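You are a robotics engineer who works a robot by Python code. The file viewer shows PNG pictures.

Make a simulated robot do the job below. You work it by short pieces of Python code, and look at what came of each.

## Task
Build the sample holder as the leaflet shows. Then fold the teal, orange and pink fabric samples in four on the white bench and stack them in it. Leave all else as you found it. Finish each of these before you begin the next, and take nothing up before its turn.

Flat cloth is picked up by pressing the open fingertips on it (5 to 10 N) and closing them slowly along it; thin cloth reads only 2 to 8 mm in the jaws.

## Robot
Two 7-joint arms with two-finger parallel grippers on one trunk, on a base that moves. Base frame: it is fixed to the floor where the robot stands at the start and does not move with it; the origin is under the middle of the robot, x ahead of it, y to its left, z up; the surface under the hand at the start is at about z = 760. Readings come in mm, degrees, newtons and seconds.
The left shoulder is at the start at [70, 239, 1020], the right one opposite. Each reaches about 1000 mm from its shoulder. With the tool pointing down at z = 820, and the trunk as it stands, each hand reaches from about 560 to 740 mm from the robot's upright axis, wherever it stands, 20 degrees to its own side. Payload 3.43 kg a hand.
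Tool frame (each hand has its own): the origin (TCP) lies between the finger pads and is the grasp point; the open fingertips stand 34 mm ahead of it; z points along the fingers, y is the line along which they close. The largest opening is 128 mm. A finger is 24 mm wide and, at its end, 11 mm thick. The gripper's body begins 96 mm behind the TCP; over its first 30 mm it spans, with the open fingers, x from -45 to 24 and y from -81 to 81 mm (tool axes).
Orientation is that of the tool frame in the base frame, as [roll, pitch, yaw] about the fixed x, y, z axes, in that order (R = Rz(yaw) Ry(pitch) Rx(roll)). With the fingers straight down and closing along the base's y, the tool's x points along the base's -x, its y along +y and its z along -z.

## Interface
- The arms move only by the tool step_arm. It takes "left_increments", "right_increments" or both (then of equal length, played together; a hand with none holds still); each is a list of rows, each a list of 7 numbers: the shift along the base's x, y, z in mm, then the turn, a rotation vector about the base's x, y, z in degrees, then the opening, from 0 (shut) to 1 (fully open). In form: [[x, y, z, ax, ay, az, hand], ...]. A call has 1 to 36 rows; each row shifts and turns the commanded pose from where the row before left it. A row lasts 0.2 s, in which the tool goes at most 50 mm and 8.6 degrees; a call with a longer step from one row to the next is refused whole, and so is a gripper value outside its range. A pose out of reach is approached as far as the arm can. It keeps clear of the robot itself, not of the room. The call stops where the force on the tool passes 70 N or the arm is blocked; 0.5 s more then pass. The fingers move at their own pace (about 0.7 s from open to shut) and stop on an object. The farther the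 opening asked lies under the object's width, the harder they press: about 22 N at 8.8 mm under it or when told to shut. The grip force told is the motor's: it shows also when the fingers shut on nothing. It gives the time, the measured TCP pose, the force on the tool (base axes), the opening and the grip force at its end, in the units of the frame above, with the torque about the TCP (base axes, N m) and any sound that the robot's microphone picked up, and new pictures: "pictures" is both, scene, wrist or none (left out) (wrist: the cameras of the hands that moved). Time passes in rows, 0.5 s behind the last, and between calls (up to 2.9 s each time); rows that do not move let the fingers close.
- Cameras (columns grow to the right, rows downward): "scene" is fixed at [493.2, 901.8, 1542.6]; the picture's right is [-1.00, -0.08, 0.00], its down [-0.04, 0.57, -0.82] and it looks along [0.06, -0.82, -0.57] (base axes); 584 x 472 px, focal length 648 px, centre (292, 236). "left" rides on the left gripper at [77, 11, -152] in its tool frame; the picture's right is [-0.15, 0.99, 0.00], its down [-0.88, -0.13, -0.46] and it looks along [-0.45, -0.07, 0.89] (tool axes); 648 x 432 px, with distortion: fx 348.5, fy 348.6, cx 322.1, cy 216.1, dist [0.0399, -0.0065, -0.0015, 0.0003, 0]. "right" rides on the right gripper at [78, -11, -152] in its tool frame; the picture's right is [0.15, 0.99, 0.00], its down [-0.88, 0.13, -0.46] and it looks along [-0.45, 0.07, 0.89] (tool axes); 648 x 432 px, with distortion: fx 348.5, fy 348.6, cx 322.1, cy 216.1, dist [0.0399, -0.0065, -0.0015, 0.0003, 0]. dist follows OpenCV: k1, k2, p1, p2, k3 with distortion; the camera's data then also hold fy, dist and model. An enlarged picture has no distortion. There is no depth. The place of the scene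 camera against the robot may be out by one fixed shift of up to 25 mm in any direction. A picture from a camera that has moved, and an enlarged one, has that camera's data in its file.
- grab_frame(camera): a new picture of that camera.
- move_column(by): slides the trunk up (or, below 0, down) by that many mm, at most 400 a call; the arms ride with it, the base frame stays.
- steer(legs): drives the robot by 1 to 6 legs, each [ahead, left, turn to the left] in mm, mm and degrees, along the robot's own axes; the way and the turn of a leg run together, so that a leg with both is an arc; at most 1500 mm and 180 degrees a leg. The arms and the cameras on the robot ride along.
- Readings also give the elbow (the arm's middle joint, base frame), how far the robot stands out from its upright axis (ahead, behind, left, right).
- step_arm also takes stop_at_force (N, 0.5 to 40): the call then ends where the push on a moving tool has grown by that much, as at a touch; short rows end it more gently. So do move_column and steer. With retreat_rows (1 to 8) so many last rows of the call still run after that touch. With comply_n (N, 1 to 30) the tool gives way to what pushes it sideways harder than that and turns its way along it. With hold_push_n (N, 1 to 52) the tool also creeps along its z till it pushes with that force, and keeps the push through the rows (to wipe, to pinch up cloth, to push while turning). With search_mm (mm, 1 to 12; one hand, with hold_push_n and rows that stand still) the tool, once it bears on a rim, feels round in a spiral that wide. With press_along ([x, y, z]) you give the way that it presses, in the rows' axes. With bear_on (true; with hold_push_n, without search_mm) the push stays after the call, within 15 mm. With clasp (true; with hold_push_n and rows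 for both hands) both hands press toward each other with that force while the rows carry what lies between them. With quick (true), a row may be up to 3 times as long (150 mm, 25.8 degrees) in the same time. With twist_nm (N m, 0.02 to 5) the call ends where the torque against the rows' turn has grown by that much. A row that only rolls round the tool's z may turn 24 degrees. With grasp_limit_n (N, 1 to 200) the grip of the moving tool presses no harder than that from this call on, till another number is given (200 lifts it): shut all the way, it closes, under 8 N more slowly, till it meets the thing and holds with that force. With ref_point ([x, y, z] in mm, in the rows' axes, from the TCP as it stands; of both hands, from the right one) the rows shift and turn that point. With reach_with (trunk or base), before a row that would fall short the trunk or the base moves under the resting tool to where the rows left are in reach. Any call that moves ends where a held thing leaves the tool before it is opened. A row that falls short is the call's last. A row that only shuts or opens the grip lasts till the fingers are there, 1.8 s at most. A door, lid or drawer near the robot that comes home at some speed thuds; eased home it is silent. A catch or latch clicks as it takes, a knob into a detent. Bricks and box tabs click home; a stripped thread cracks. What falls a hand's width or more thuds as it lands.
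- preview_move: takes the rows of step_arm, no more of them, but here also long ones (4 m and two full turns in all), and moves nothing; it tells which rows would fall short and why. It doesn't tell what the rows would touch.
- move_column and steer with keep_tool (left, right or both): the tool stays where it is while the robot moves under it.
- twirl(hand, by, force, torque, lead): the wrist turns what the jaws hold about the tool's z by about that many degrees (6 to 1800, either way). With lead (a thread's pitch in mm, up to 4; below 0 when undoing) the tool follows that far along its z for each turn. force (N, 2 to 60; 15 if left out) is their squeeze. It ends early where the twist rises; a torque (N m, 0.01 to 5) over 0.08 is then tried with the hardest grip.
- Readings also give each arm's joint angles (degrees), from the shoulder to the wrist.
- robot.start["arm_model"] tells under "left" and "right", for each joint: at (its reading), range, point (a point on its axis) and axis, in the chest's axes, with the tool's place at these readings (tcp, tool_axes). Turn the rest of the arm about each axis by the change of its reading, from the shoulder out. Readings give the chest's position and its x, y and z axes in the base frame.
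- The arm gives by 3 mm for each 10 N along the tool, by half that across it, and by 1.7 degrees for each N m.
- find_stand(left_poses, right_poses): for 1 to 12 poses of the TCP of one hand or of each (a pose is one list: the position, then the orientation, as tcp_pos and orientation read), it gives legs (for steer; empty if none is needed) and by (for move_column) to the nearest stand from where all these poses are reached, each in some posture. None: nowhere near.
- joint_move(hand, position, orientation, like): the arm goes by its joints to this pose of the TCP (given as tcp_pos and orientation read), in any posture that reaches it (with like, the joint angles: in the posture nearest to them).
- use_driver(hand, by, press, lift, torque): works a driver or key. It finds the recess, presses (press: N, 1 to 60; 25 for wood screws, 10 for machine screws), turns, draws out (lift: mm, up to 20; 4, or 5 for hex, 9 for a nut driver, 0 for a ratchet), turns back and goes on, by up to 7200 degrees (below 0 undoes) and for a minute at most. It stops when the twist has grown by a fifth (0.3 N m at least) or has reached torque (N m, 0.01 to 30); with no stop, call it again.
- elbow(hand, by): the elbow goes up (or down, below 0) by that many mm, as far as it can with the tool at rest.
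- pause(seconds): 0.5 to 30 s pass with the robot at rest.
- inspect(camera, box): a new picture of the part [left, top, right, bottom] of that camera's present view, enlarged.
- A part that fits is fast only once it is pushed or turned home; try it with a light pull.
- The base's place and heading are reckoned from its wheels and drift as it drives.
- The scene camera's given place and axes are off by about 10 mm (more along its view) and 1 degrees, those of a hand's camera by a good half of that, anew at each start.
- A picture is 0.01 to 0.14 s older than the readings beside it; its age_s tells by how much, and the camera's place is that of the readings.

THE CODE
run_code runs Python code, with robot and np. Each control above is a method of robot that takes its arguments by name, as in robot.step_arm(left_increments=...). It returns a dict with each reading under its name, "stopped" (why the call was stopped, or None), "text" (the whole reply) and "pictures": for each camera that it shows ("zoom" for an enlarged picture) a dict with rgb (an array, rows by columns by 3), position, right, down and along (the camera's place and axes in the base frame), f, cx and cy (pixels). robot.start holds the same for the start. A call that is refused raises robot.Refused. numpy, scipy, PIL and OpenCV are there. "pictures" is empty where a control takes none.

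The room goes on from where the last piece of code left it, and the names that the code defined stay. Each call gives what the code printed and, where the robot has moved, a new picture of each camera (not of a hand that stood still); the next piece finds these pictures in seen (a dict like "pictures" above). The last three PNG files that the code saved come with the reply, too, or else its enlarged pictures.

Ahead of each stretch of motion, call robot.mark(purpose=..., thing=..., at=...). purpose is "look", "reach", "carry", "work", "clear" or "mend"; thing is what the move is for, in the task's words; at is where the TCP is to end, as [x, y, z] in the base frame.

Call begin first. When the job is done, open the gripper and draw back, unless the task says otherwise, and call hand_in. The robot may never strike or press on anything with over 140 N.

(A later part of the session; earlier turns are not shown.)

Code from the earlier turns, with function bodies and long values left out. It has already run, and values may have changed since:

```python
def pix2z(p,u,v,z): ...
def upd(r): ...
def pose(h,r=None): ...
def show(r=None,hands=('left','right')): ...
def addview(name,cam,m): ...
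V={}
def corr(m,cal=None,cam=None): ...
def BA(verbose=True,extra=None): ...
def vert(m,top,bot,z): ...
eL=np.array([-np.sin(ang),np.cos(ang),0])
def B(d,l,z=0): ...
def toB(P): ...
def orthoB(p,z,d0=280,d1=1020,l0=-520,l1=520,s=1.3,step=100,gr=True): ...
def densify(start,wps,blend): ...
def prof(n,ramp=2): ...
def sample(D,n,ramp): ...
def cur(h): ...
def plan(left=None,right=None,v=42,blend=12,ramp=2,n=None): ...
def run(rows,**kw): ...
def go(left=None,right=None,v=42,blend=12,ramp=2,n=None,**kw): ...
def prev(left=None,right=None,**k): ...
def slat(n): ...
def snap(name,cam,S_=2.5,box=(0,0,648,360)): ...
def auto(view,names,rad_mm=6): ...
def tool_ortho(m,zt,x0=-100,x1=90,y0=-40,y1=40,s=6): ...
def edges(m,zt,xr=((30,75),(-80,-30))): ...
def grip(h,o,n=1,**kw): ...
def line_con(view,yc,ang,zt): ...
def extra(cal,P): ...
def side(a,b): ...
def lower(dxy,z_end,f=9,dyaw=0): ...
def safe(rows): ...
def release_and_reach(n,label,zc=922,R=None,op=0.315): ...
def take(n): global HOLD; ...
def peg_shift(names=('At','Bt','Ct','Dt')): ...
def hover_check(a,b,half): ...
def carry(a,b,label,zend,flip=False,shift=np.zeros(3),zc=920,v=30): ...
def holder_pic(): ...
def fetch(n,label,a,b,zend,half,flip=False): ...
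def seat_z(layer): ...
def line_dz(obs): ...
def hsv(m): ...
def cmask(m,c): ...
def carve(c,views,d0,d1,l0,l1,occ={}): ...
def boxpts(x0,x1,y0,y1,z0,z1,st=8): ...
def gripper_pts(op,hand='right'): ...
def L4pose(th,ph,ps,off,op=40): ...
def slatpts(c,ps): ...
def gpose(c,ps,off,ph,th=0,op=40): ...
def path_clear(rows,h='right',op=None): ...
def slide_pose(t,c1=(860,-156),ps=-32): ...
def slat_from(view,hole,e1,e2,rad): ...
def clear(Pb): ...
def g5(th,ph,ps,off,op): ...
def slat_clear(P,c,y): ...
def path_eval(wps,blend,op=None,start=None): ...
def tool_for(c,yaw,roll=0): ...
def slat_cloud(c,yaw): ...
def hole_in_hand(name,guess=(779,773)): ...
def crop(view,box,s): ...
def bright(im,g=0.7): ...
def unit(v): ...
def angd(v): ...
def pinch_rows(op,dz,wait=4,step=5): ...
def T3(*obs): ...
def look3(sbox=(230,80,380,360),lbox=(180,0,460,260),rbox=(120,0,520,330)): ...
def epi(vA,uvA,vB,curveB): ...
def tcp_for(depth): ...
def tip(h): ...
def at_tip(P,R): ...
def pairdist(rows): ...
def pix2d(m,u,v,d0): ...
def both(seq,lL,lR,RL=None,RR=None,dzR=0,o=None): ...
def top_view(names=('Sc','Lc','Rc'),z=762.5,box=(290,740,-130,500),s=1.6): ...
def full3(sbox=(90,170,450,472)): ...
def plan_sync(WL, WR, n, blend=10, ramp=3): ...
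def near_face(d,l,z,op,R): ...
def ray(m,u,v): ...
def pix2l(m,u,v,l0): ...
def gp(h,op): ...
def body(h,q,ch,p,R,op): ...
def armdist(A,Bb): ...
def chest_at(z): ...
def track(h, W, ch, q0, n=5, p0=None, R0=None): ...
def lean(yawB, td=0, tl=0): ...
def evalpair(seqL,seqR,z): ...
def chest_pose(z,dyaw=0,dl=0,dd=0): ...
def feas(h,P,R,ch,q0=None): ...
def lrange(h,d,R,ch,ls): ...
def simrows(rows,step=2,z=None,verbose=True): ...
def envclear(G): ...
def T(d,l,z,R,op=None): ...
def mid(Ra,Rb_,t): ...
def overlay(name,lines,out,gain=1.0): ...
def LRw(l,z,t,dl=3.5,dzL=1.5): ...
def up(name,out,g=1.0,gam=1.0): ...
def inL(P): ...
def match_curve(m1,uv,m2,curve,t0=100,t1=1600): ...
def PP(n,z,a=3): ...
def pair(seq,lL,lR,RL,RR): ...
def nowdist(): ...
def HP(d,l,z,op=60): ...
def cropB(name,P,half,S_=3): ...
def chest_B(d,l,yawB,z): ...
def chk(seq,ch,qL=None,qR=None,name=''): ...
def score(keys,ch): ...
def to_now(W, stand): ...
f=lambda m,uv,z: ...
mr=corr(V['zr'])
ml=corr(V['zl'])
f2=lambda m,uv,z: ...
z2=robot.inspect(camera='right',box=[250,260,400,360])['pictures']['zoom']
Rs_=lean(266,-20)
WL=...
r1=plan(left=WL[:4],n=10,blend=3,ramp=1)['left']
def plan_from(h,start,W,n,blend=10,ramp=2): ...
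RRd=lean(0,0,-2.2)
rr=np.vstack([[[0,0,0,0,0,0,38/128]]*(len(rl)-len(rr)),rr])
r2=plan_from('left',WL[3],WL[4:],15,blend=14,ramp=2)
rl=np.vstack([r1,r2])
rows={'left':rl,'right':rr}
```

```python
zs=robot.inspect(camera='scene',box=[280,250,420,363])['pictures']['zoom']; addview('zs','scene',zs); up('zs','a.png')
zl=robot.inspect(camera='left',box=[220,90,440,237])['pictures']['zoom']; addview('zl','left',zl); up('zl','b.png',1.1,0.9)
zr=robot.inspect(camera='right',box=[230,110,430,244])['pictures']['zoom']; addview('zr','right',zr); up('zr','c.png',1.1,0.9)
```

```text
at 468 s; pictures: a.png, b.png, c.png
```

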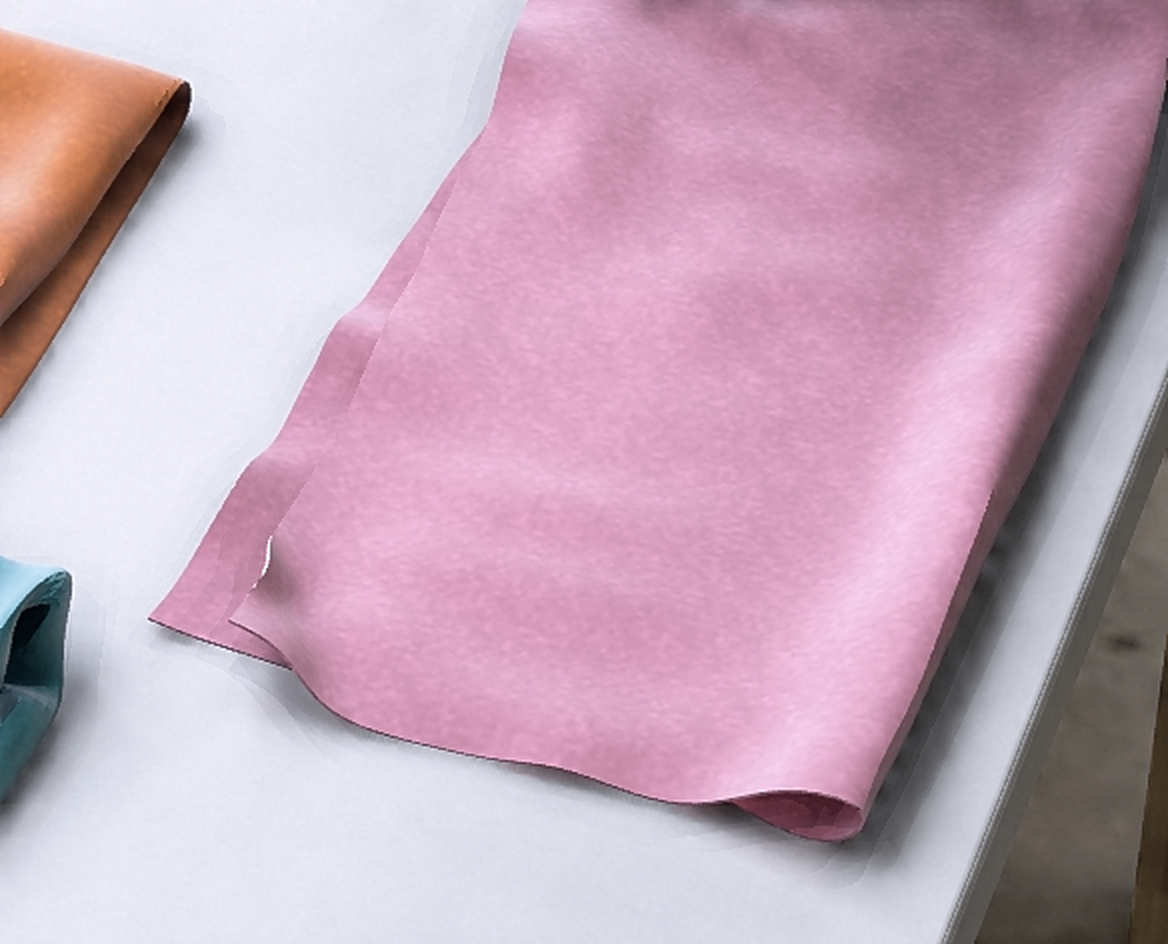

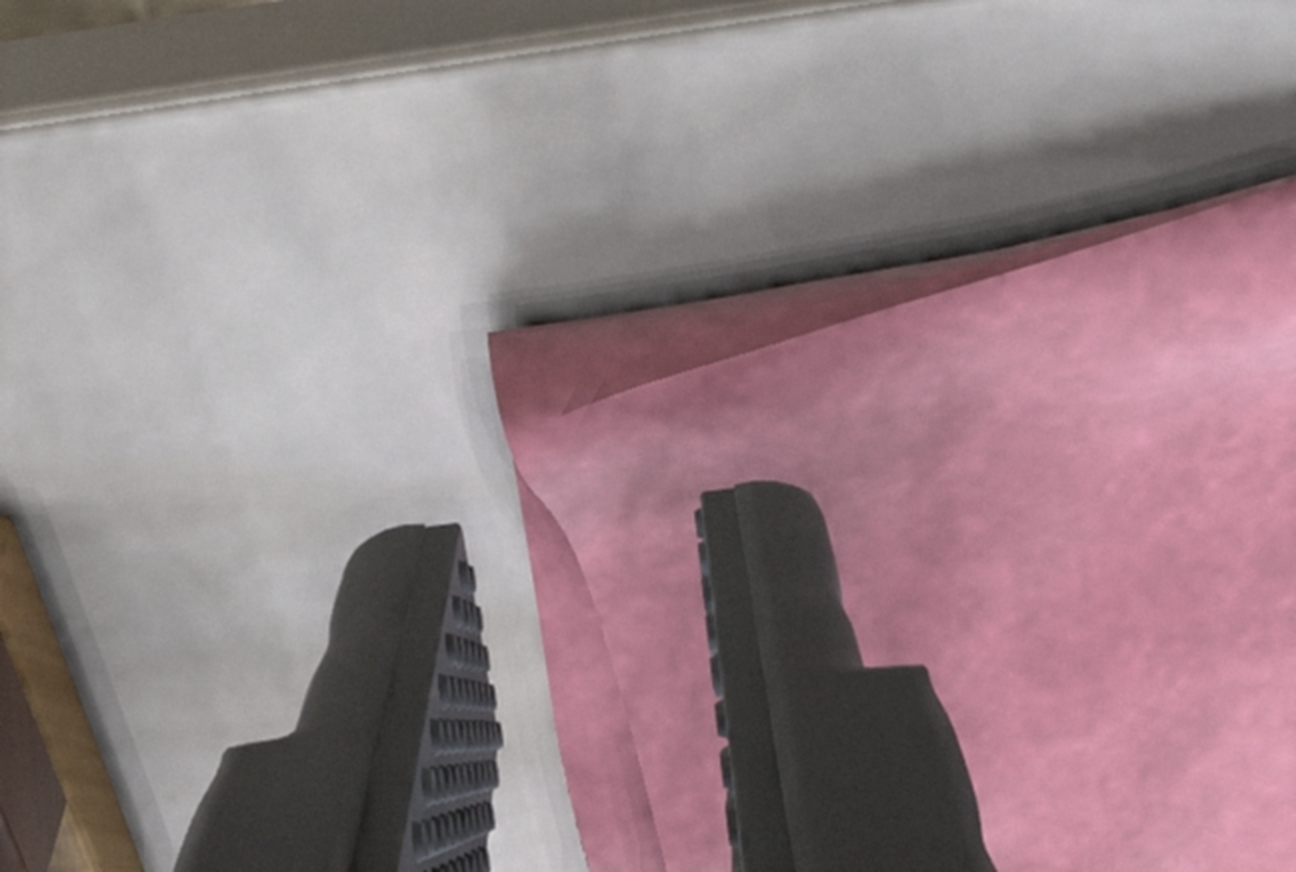

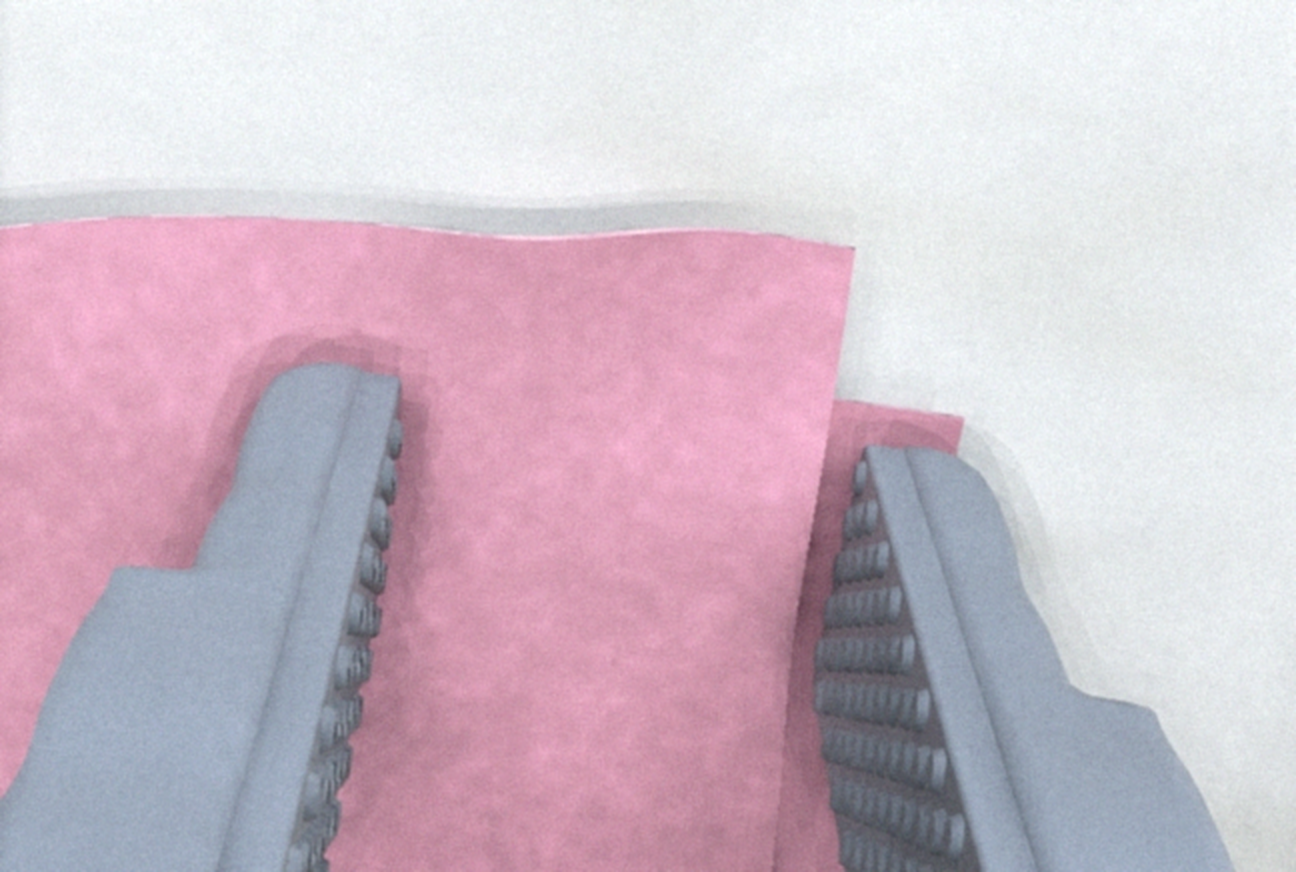

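```python
def gather_rows(op,dz,dirv,wait=4,step=4):
    n=int(np.ceil(op/step)); R_=[[0,0,-dz,0,0,0,op/128]]+[[0,0,0,0,0,0,op/128]]*wait
    for i in range(n): R_.append(list(dirv*op/n/2)+[0,0,0,op*(1-(i+1)/n)/128])
    return np.array(R_+[[0,0,0,0,0,0,0]],float)
robot.mark(purpose='reach',thing='pink fabric sample',at=T(461,-3.5,762,RRd)[0].tolist())
r=run({'right':gather_rows(38,3,eL)},hold_push_n=5.5); show(); print(toB(tip('right')))
zr=robot.inspect(camera='right',box=[230,110,430,244])['pictures']['zoom']; addview('zr','right',zr); up('zr','a.png',1.1,0.9)
zs=robot.inspect(camera='scene',box=[325,210,435,290])['pictures']['zoom']; addview('zs','scene',zs); up('zs','b.png')
```

```text
t 471.6 stopped None chest z 1417.2
  left [305.8, -154.2, 832.8] [179.8, 12.1, 160.5] F [-0.3, 0.5, -0.6] T [-0.12, -0.05, -0.06] open 21.4 grip 0.0 q [50.9, -1.1, -113.7, 103.1, 34.4, -84.7, 105.3] el [417.0, 151.0, 1138.0]
  right [433.6, -157.6, 796.4] [-178.0, 0.1, -19.7] F [-6.4, -1.8, 4.5] T [-0.08, -0.92, -0.12] open 3.9 grip 21.4 q [48.0, 28.4, -95.4, 98.9, -132.2, 71.1, 91.4] el [306.0, -456.0, 1153.0]
[461.3  -2.6 762.4]
at 472 s; pictures: scene, right, a.png, b.png
```

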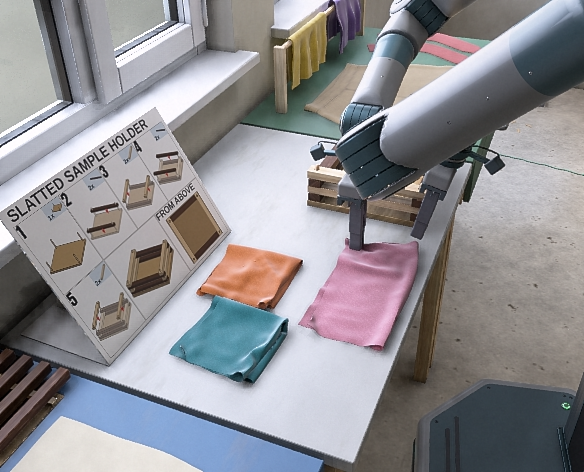

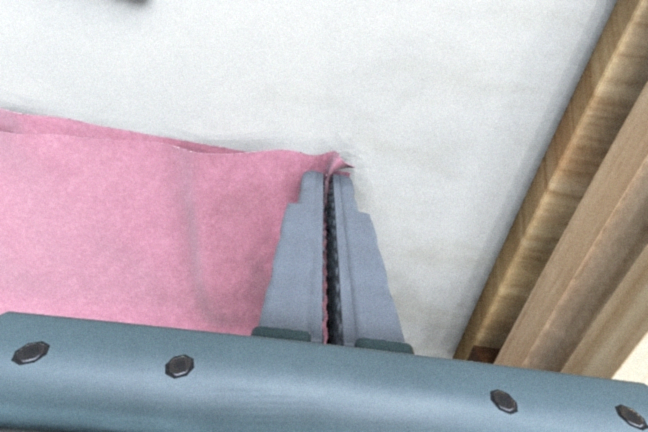

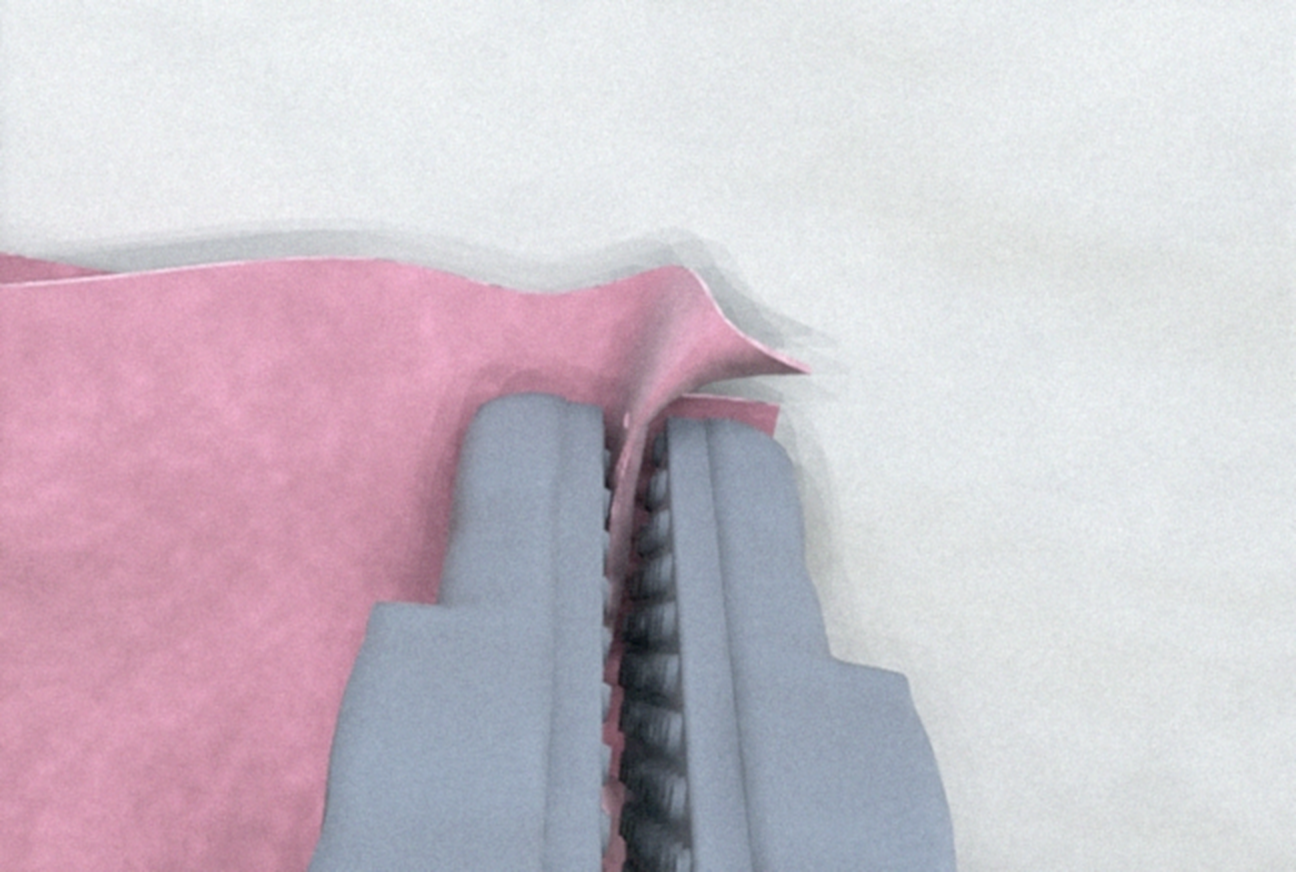

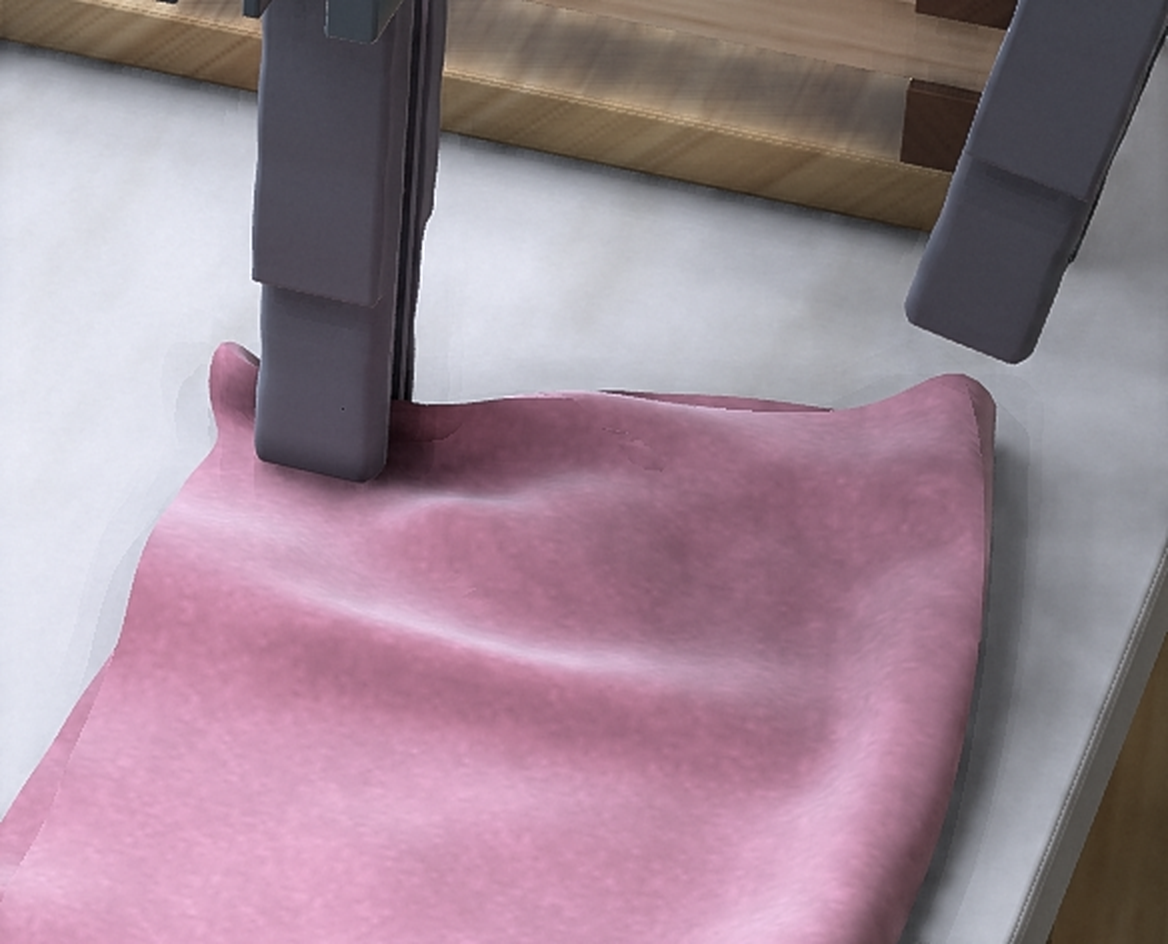

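```python
zl=robot.inspect(camera='left',box=[250,100,470,330])['pictures']['zoom']; addview('zl','left',zl); up('zl','a.png',1.3,0.9)
zs=robot.inspect(camera='scene',box=[340,215,430,280])['pictures']['zoom']; addview('zs','scene',zs); up('zs','b.png',1.2,0.9)
```

```text
at 472 s; pictures: a.png, b.png
```

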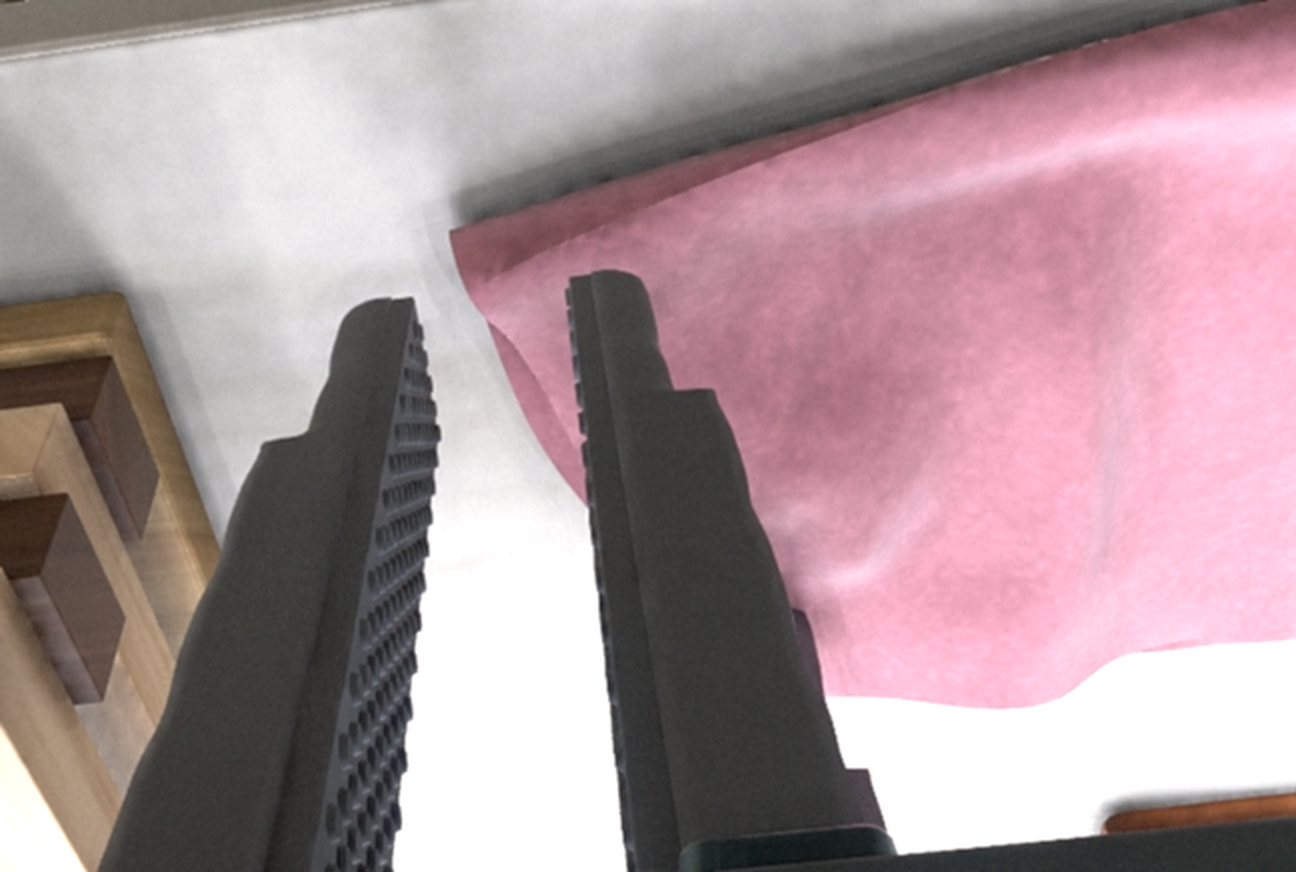

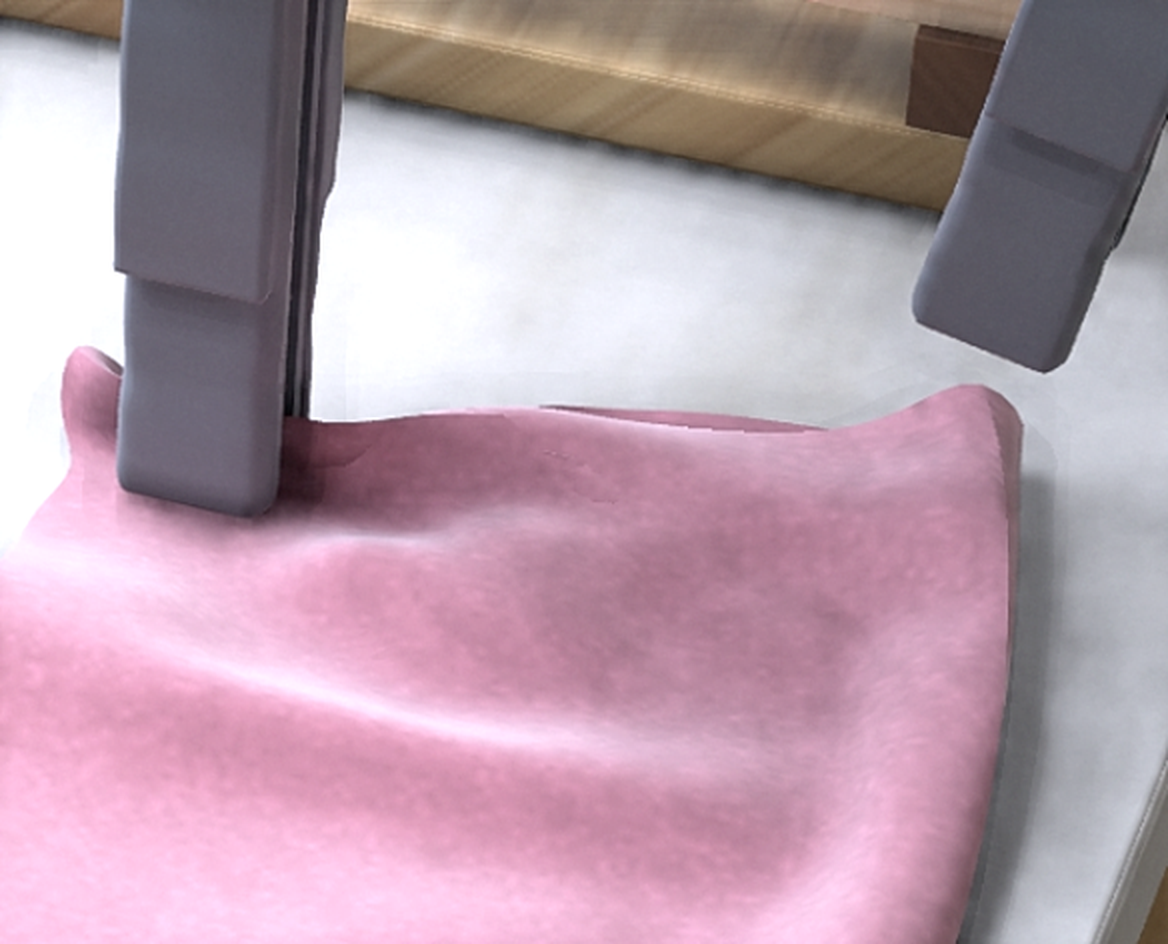

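```python
ml=corr(V['zl']); ms=corr(V['zs'])
for uv,z in (((451,232),765),((490,325),762),((530,420),762),((585,500),762),((490,320),776),((535,375),770),((577,435),766),((700,160),765),((920,95),767)): print(uv,f2(ml,uv,z))
print(f2(ms,(1022,430),766),f2(ms,(970,385),778),f2(ms,(820,428),762))
print(match_curve(ml,np.array([478,300])/2,ms,np.array([[850,428],[910,403],[965,385],[1000,395],[1022,425]])/2,150,330))
```

```text
(451, 232) [345.  -50.7 765. ]
(490, 325) [367.1 -47.  762. ]
(530, 420) [390.3 -42.4 762. ]
(585, 500) [412.8 -33.8 762. ]
(490, 320) [356.7 -45.8 776. ]
(535, 375) [373.8 -39.8 770. ]
(577, 435) [392.3 -33.7 766. ]
(700, 160) [337.7  -7.5 765. ]
(920, 95) [330.4  27.9 767. ]
[343.2 -54.3 766. ] [350.7 -46.4 778. ] [373.9 -48.6 762. ]
(array([351.6, -47.1, 777.2]), np.float64(0.1))
at 472 s; pictures: none, as the robot has not moved
```

```python
RLe=lean(189)
WL=[T(353,-42.7,782,lean(187,-4),24),T(354,-42.7,767,RLe,24)]
WR=[T(464,-3,772,lean(0,10),0),T(466,-3,778,lean(0,14),0)]
rows=plan_sync(WL,WR,7,blend=4,ramp=2)
simrows(rows,1)
if safe(rows):
    robot.mark(purpose='reach',thing='pink fabric sample',at=WL[-1][0].tolist())
    run(rows); show(); print(toB(tip('left')),toB(tip('right')),nowdist())
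    zl=robot.inspect(camera='left',box=[230,120,430,254])['pictures']['zoom']; addview('zl','left',zl); up('zl','a.png',1.3,0.9)
    zr=robot.inspect(camera='right',box=[230,100,430,234])['pictures']['zoom']; addview('zr','right',zr); up('zr','b.png',1.1,0.9)
```

```text
rows 7 armdist [np.float64(51.0), 0, array([72., 63., 63., 51.])] ik err {'left': np.float64(0.0), 'right': np.float64(0.0)} env {'left': 35, 'right': 49} q end {'left': [49, -1, -107, 91, 47, -78, 100], 'right': [51, 26, -92, 88, -111, 74, 77]}
t 473.6 stopped None chest z 1416.7
  left [320.1, -159.1, 803.0] [-179.9, 0.0, 169.2] F [-0.2, 0.7, 5.4] T [-0.08, -0.03, 0.0] open 23.6 grip 0.1 q [49.2, -0.5, -107.8, 92.2, 47.3, -78.3, 100.3] el [411.0, 155.0, 1130.0]
  right [445.6, -161.0, 807.8] [-179.8, 13.9, -19.2] F [-7.2, -0.3, -3.0] T [0.01, -1.06, -0.19] open 3.7 grip 22.5 q [50.9, 26.4, -92.2, 89.0, -112.1, 73.7, 77.3] el [327.0, -444.0, 1165.0]
[354.9 -43.2 769. ] [465.6  -2.9 774.8] [67. 75. 55. 50.]
at 474 s; pictures: scene, right, left, a.png, b.png
```

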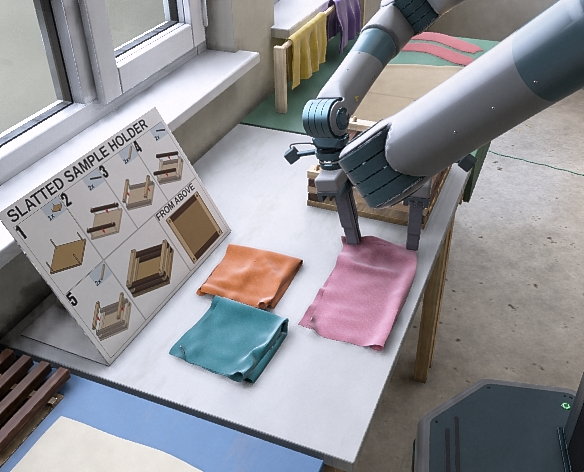

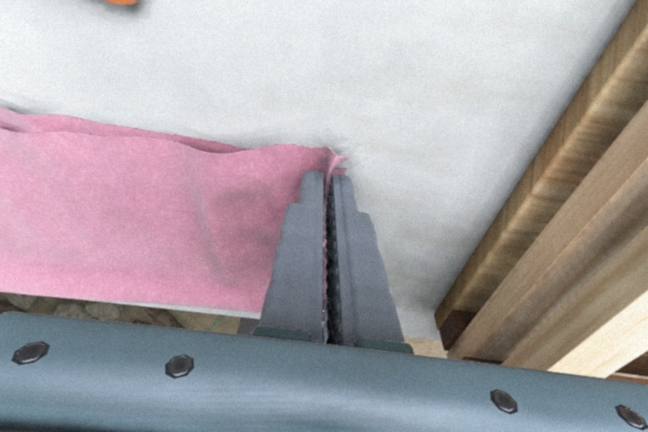

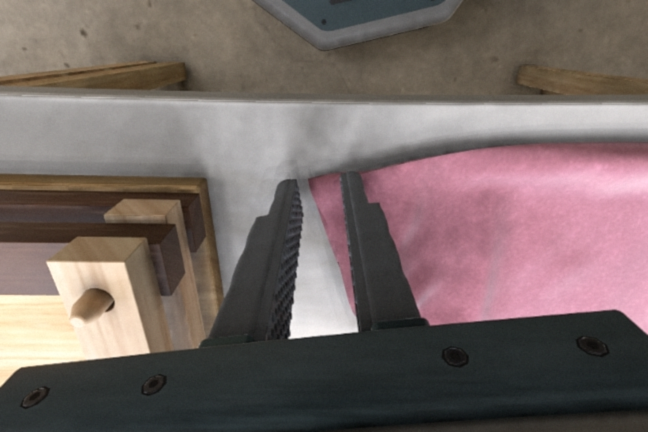

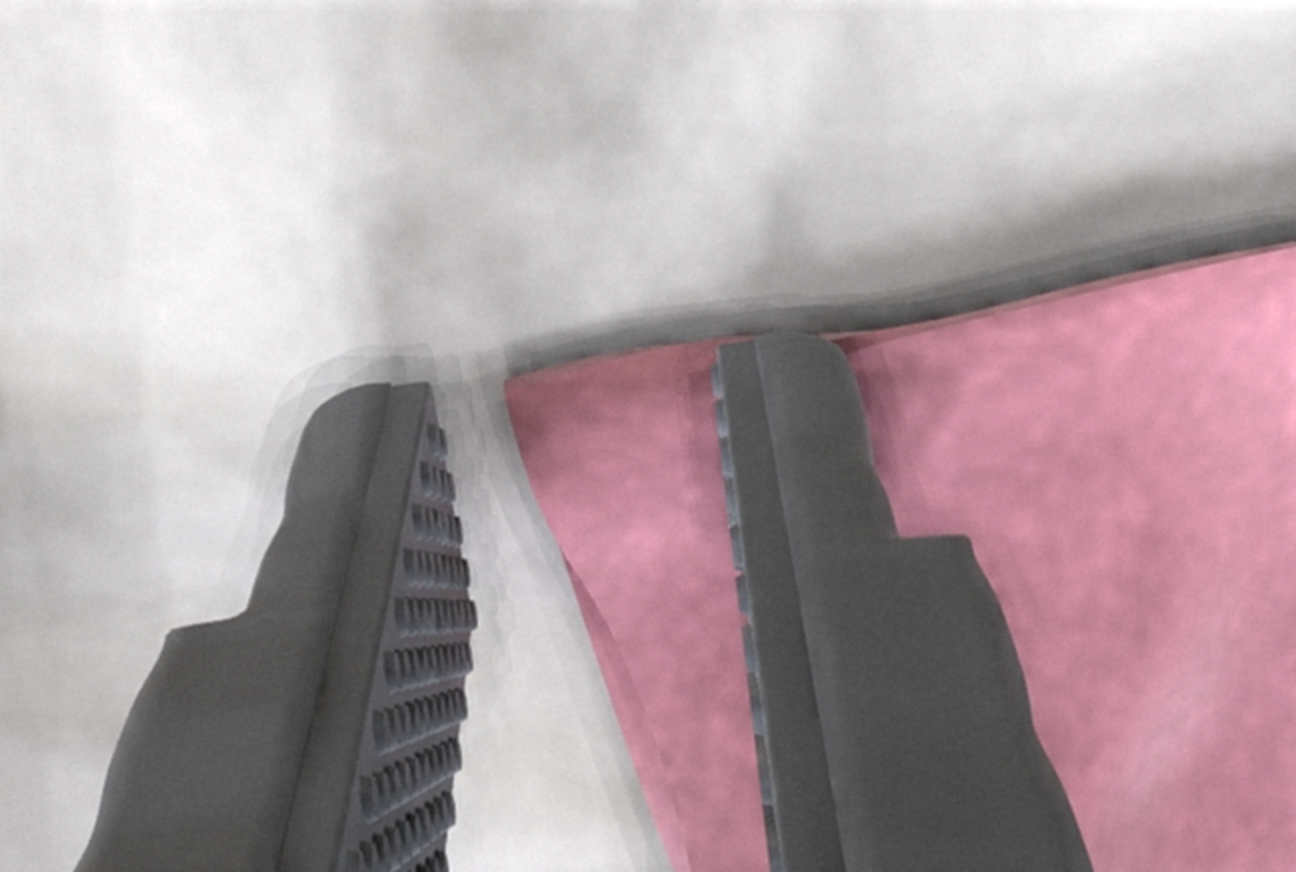

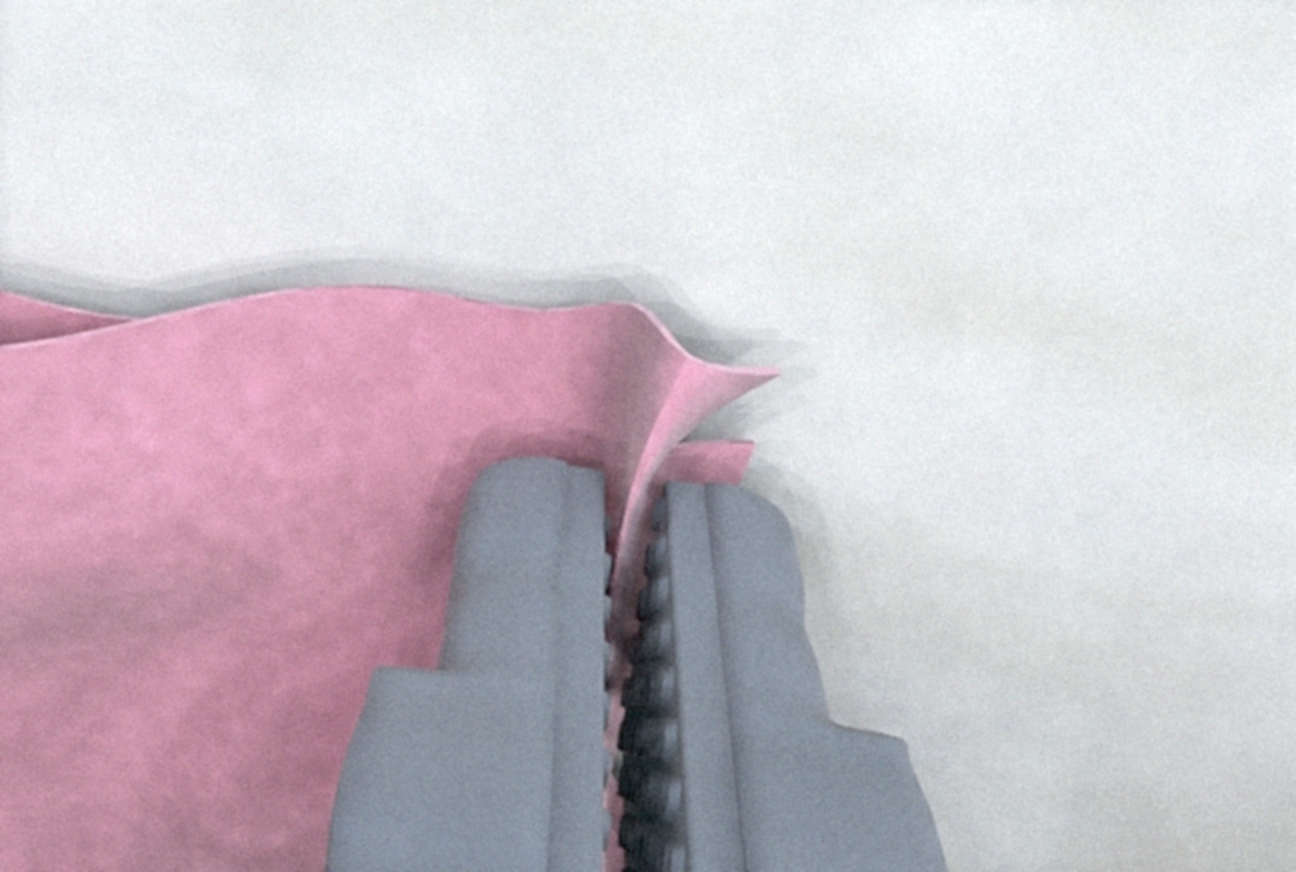

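```python
mr=corr(V['zr']); p_,R_=pose('right')
print('if on bench',f2(mr,(752,442),762),' if raised',f2(mr,(752,442),773))
robot.mark(purpose='reach',thing='pink fabric sample',at=T(354,-43,765,RLe)[0].tolist())
r=run({'left':pinch_rows(24,1,wait=3,step=4)},hold_push_n=8); show(); print(toB(tip('left')))
zl=robot.inspect(camera='left',box=[230,120,430,254])['pictures']['zoom']; addview('zl','left',zl); up('zl','a.png',1.3,0.9)
zs=robot.inspect(camera='scene',box=[335,215,430,280])['pictures']['zoom']; addview('zs','scene',zs); up('zs','b.png',1.2,0.9)
```

```text
if on bench [474.2 -13.  762. ]  if raised [481.2 -11.6 773. ]
t 477.4 stopped None chest z 1416.7
  left [320.1, -158.9, 794.9] [179.9, -0.3, 169.2] F [0.2, 1.7, 8.2] T [-0.01, -0.02, 0.0] open 0.0 grip 16.4 q [48.5, -0.7, -107.8, 90.7, 47.2, -77.7, 99.4] el [408.0, 154.0, 1126.0]
  right [445.2, -160.8, 807.9] [-179.8, 13.8, -19.2] F [-6.5, -0.8, -3.0] T [0.07, -0.97, -0.19] open 3.7 grip 22.4 q [50.9, 26.4, -92.2, 89.1, -112.1, 73.7, 77.3] el [327.0, -444.0, 1165.0]
[354.6 -42.9 760.9]
at 477 s; pictures: scene, left, a.png, b.png
```

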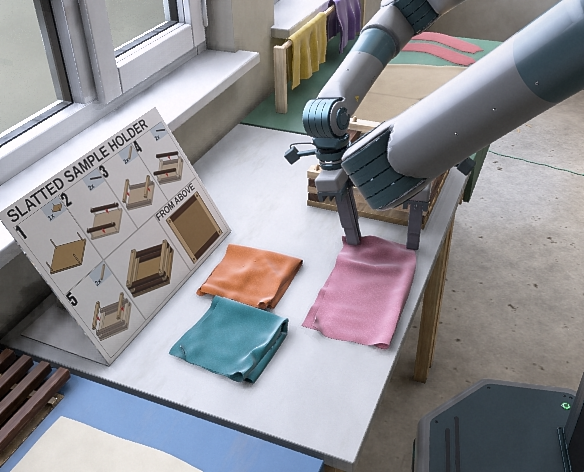

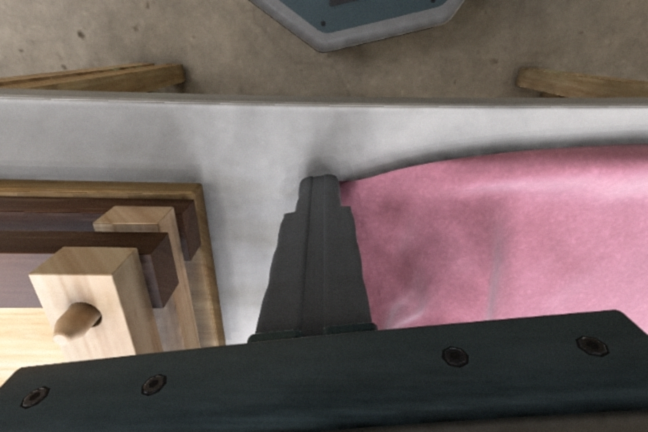

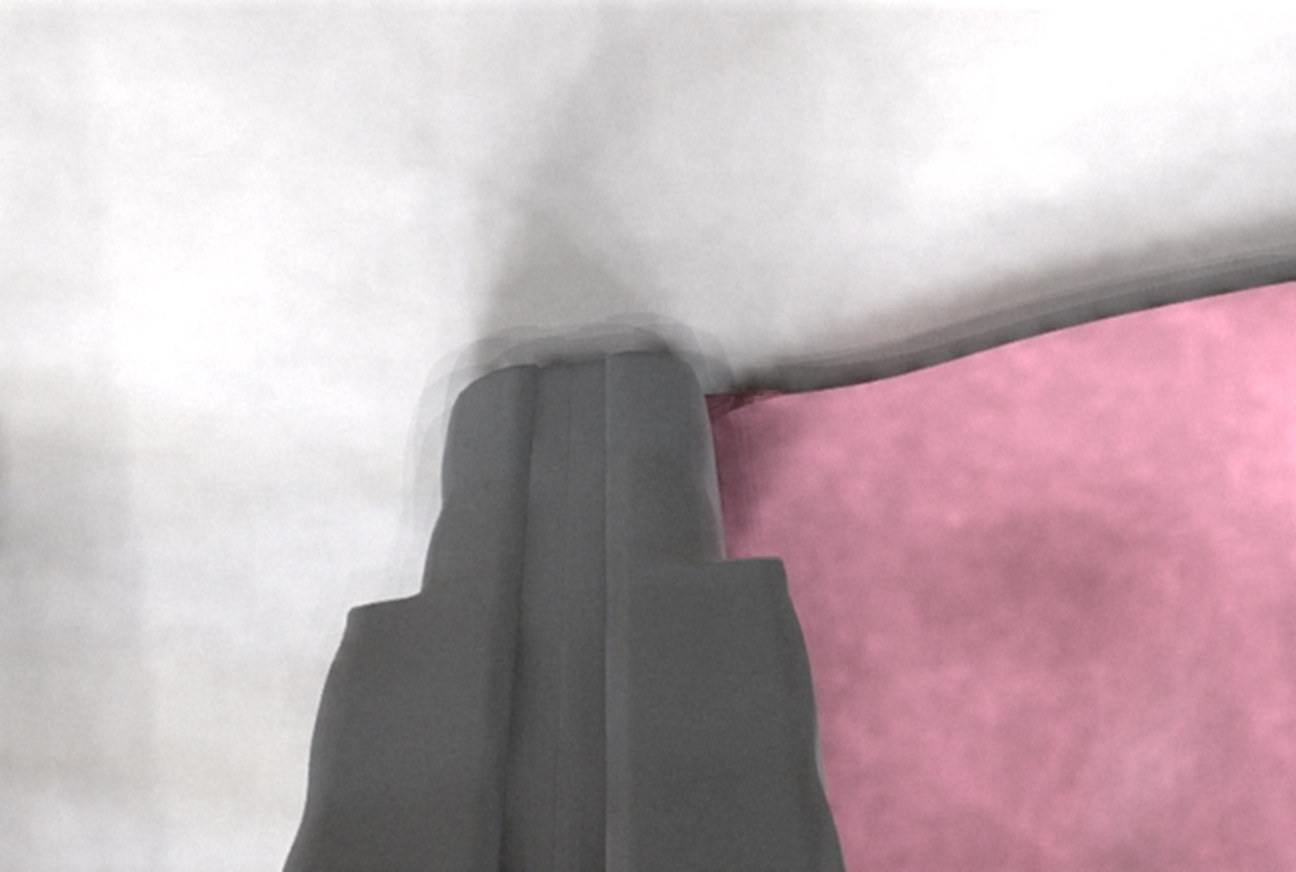

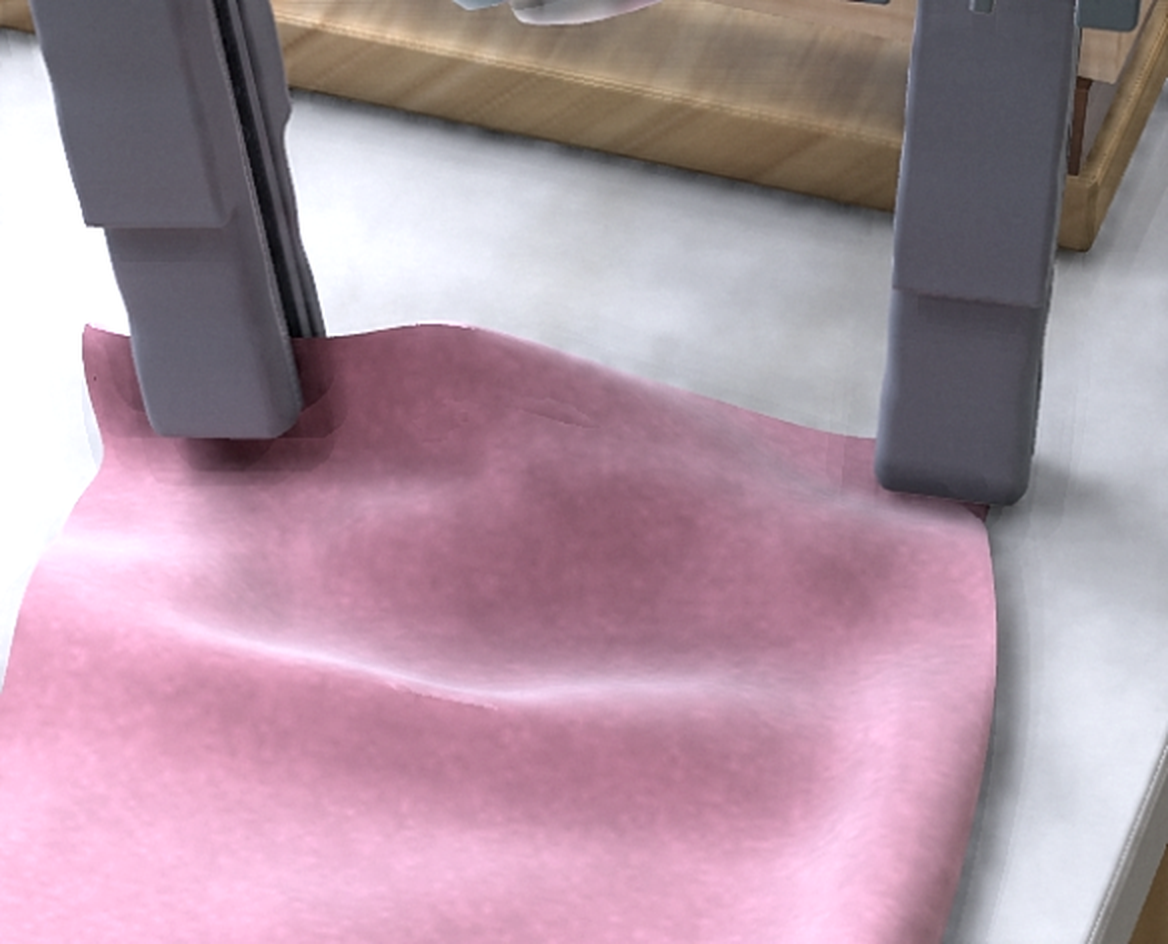

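```python
WL=[T(354,-44,775,lean(189,-2),14),T(357,-40,800,lean(189,-12),32)]
WR=[T(465,-1,788,lean(0,14),0),T(464,3,802,lean(0,14),0)]
rows=plan_sync(WL,WR,6,blend=4,ramp=2)
simrows(rows,1)
robot.mark(purpose='mend',thing='pink fabric sample',at=WL[-1][0].tolist())
run(rows); show(); print(toB(tip('left')),toB(tip('right')),nowdist())
```

```text
rows 6 armdist [np.float64(51.0), 0, array([69., 73., 58., 51.])] ik err {'left': np.float64(0.0), 'right': np.float64(0.0)} env {'left': 32, 'right': 57} q end {'left': [50, 0, -111, 102, 34, -85, 111], 'right': [53, 27, -92, 92, -111, 76, 79]}
t 479.4 stopped None chest z 1417.2
  left [316.2, -154.5, 830.5] [-177.8, 11.7, 169.8] F [0.6, 0.0, -0.2] T [-0.02, 0.1, -0.04] open 32.1 grip 0.1 q [49.5, 0.3, -111.1, 102.3, 33.6, -84.5, 111.1] el [413.0, 162.0, 1130.0]
  right [446.8, -154.5, 834.5] [179.6, 14.2, -19.8] F [-6.2, -0.7, -3.2] T [0.09, -0.9, -0.19] open 3.7 grip 22.1 q [52.6, 26.5, -91.4, 92.1, -110.9, 76.6, 80.1] el [334.0, -446.0, 1175.0]
[356.6 -40.3 797.2] [464.4   3.3 801.5] [120. 120. 111.  77.]
at 479 s; pictures: scene, right, left
```

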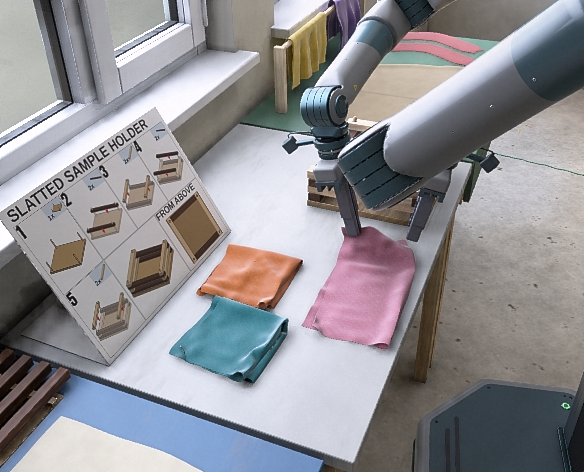

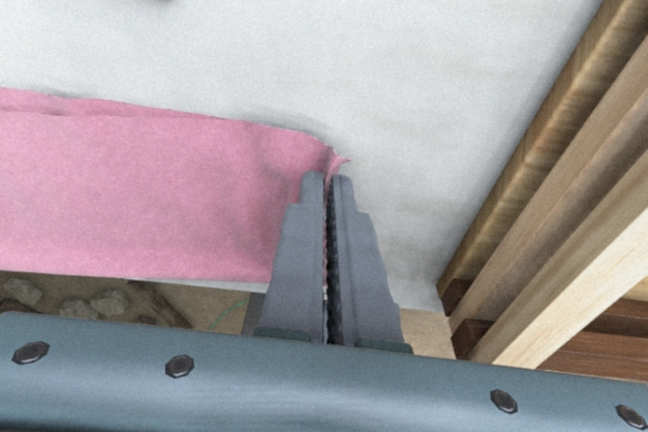

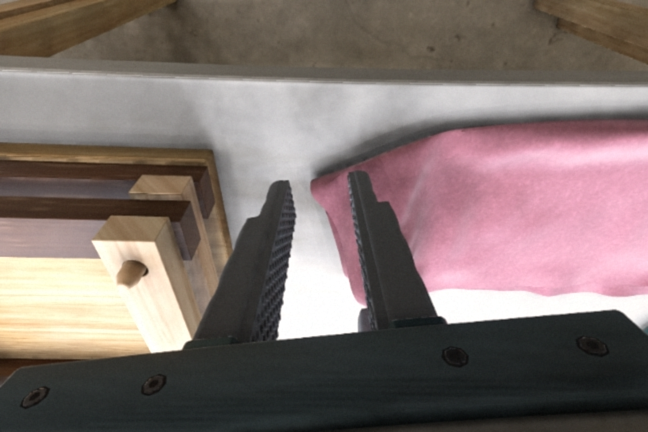

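```python
zl=robot.inspect(camera='left',box=[240,110,480,330])['pictures']['zoom']; addview('zl','left',zl); up('zl','a.png',1.3,0.9)
zs=robot.inspect(camera='scene',box=[325,205,430,290])['pictures']['zoom']; addview('zs','scene',zs); up('zs','b.png',1.2,0.9)
zr=robot.inspect(camera='right',box=[150,70,430,260])['pictures']['zoom']; addview('zr','right',zr); up('zr','c.png',1.1,0.9)
```

```text
at 479 s; pictures: a.png, b.png, c.png
```

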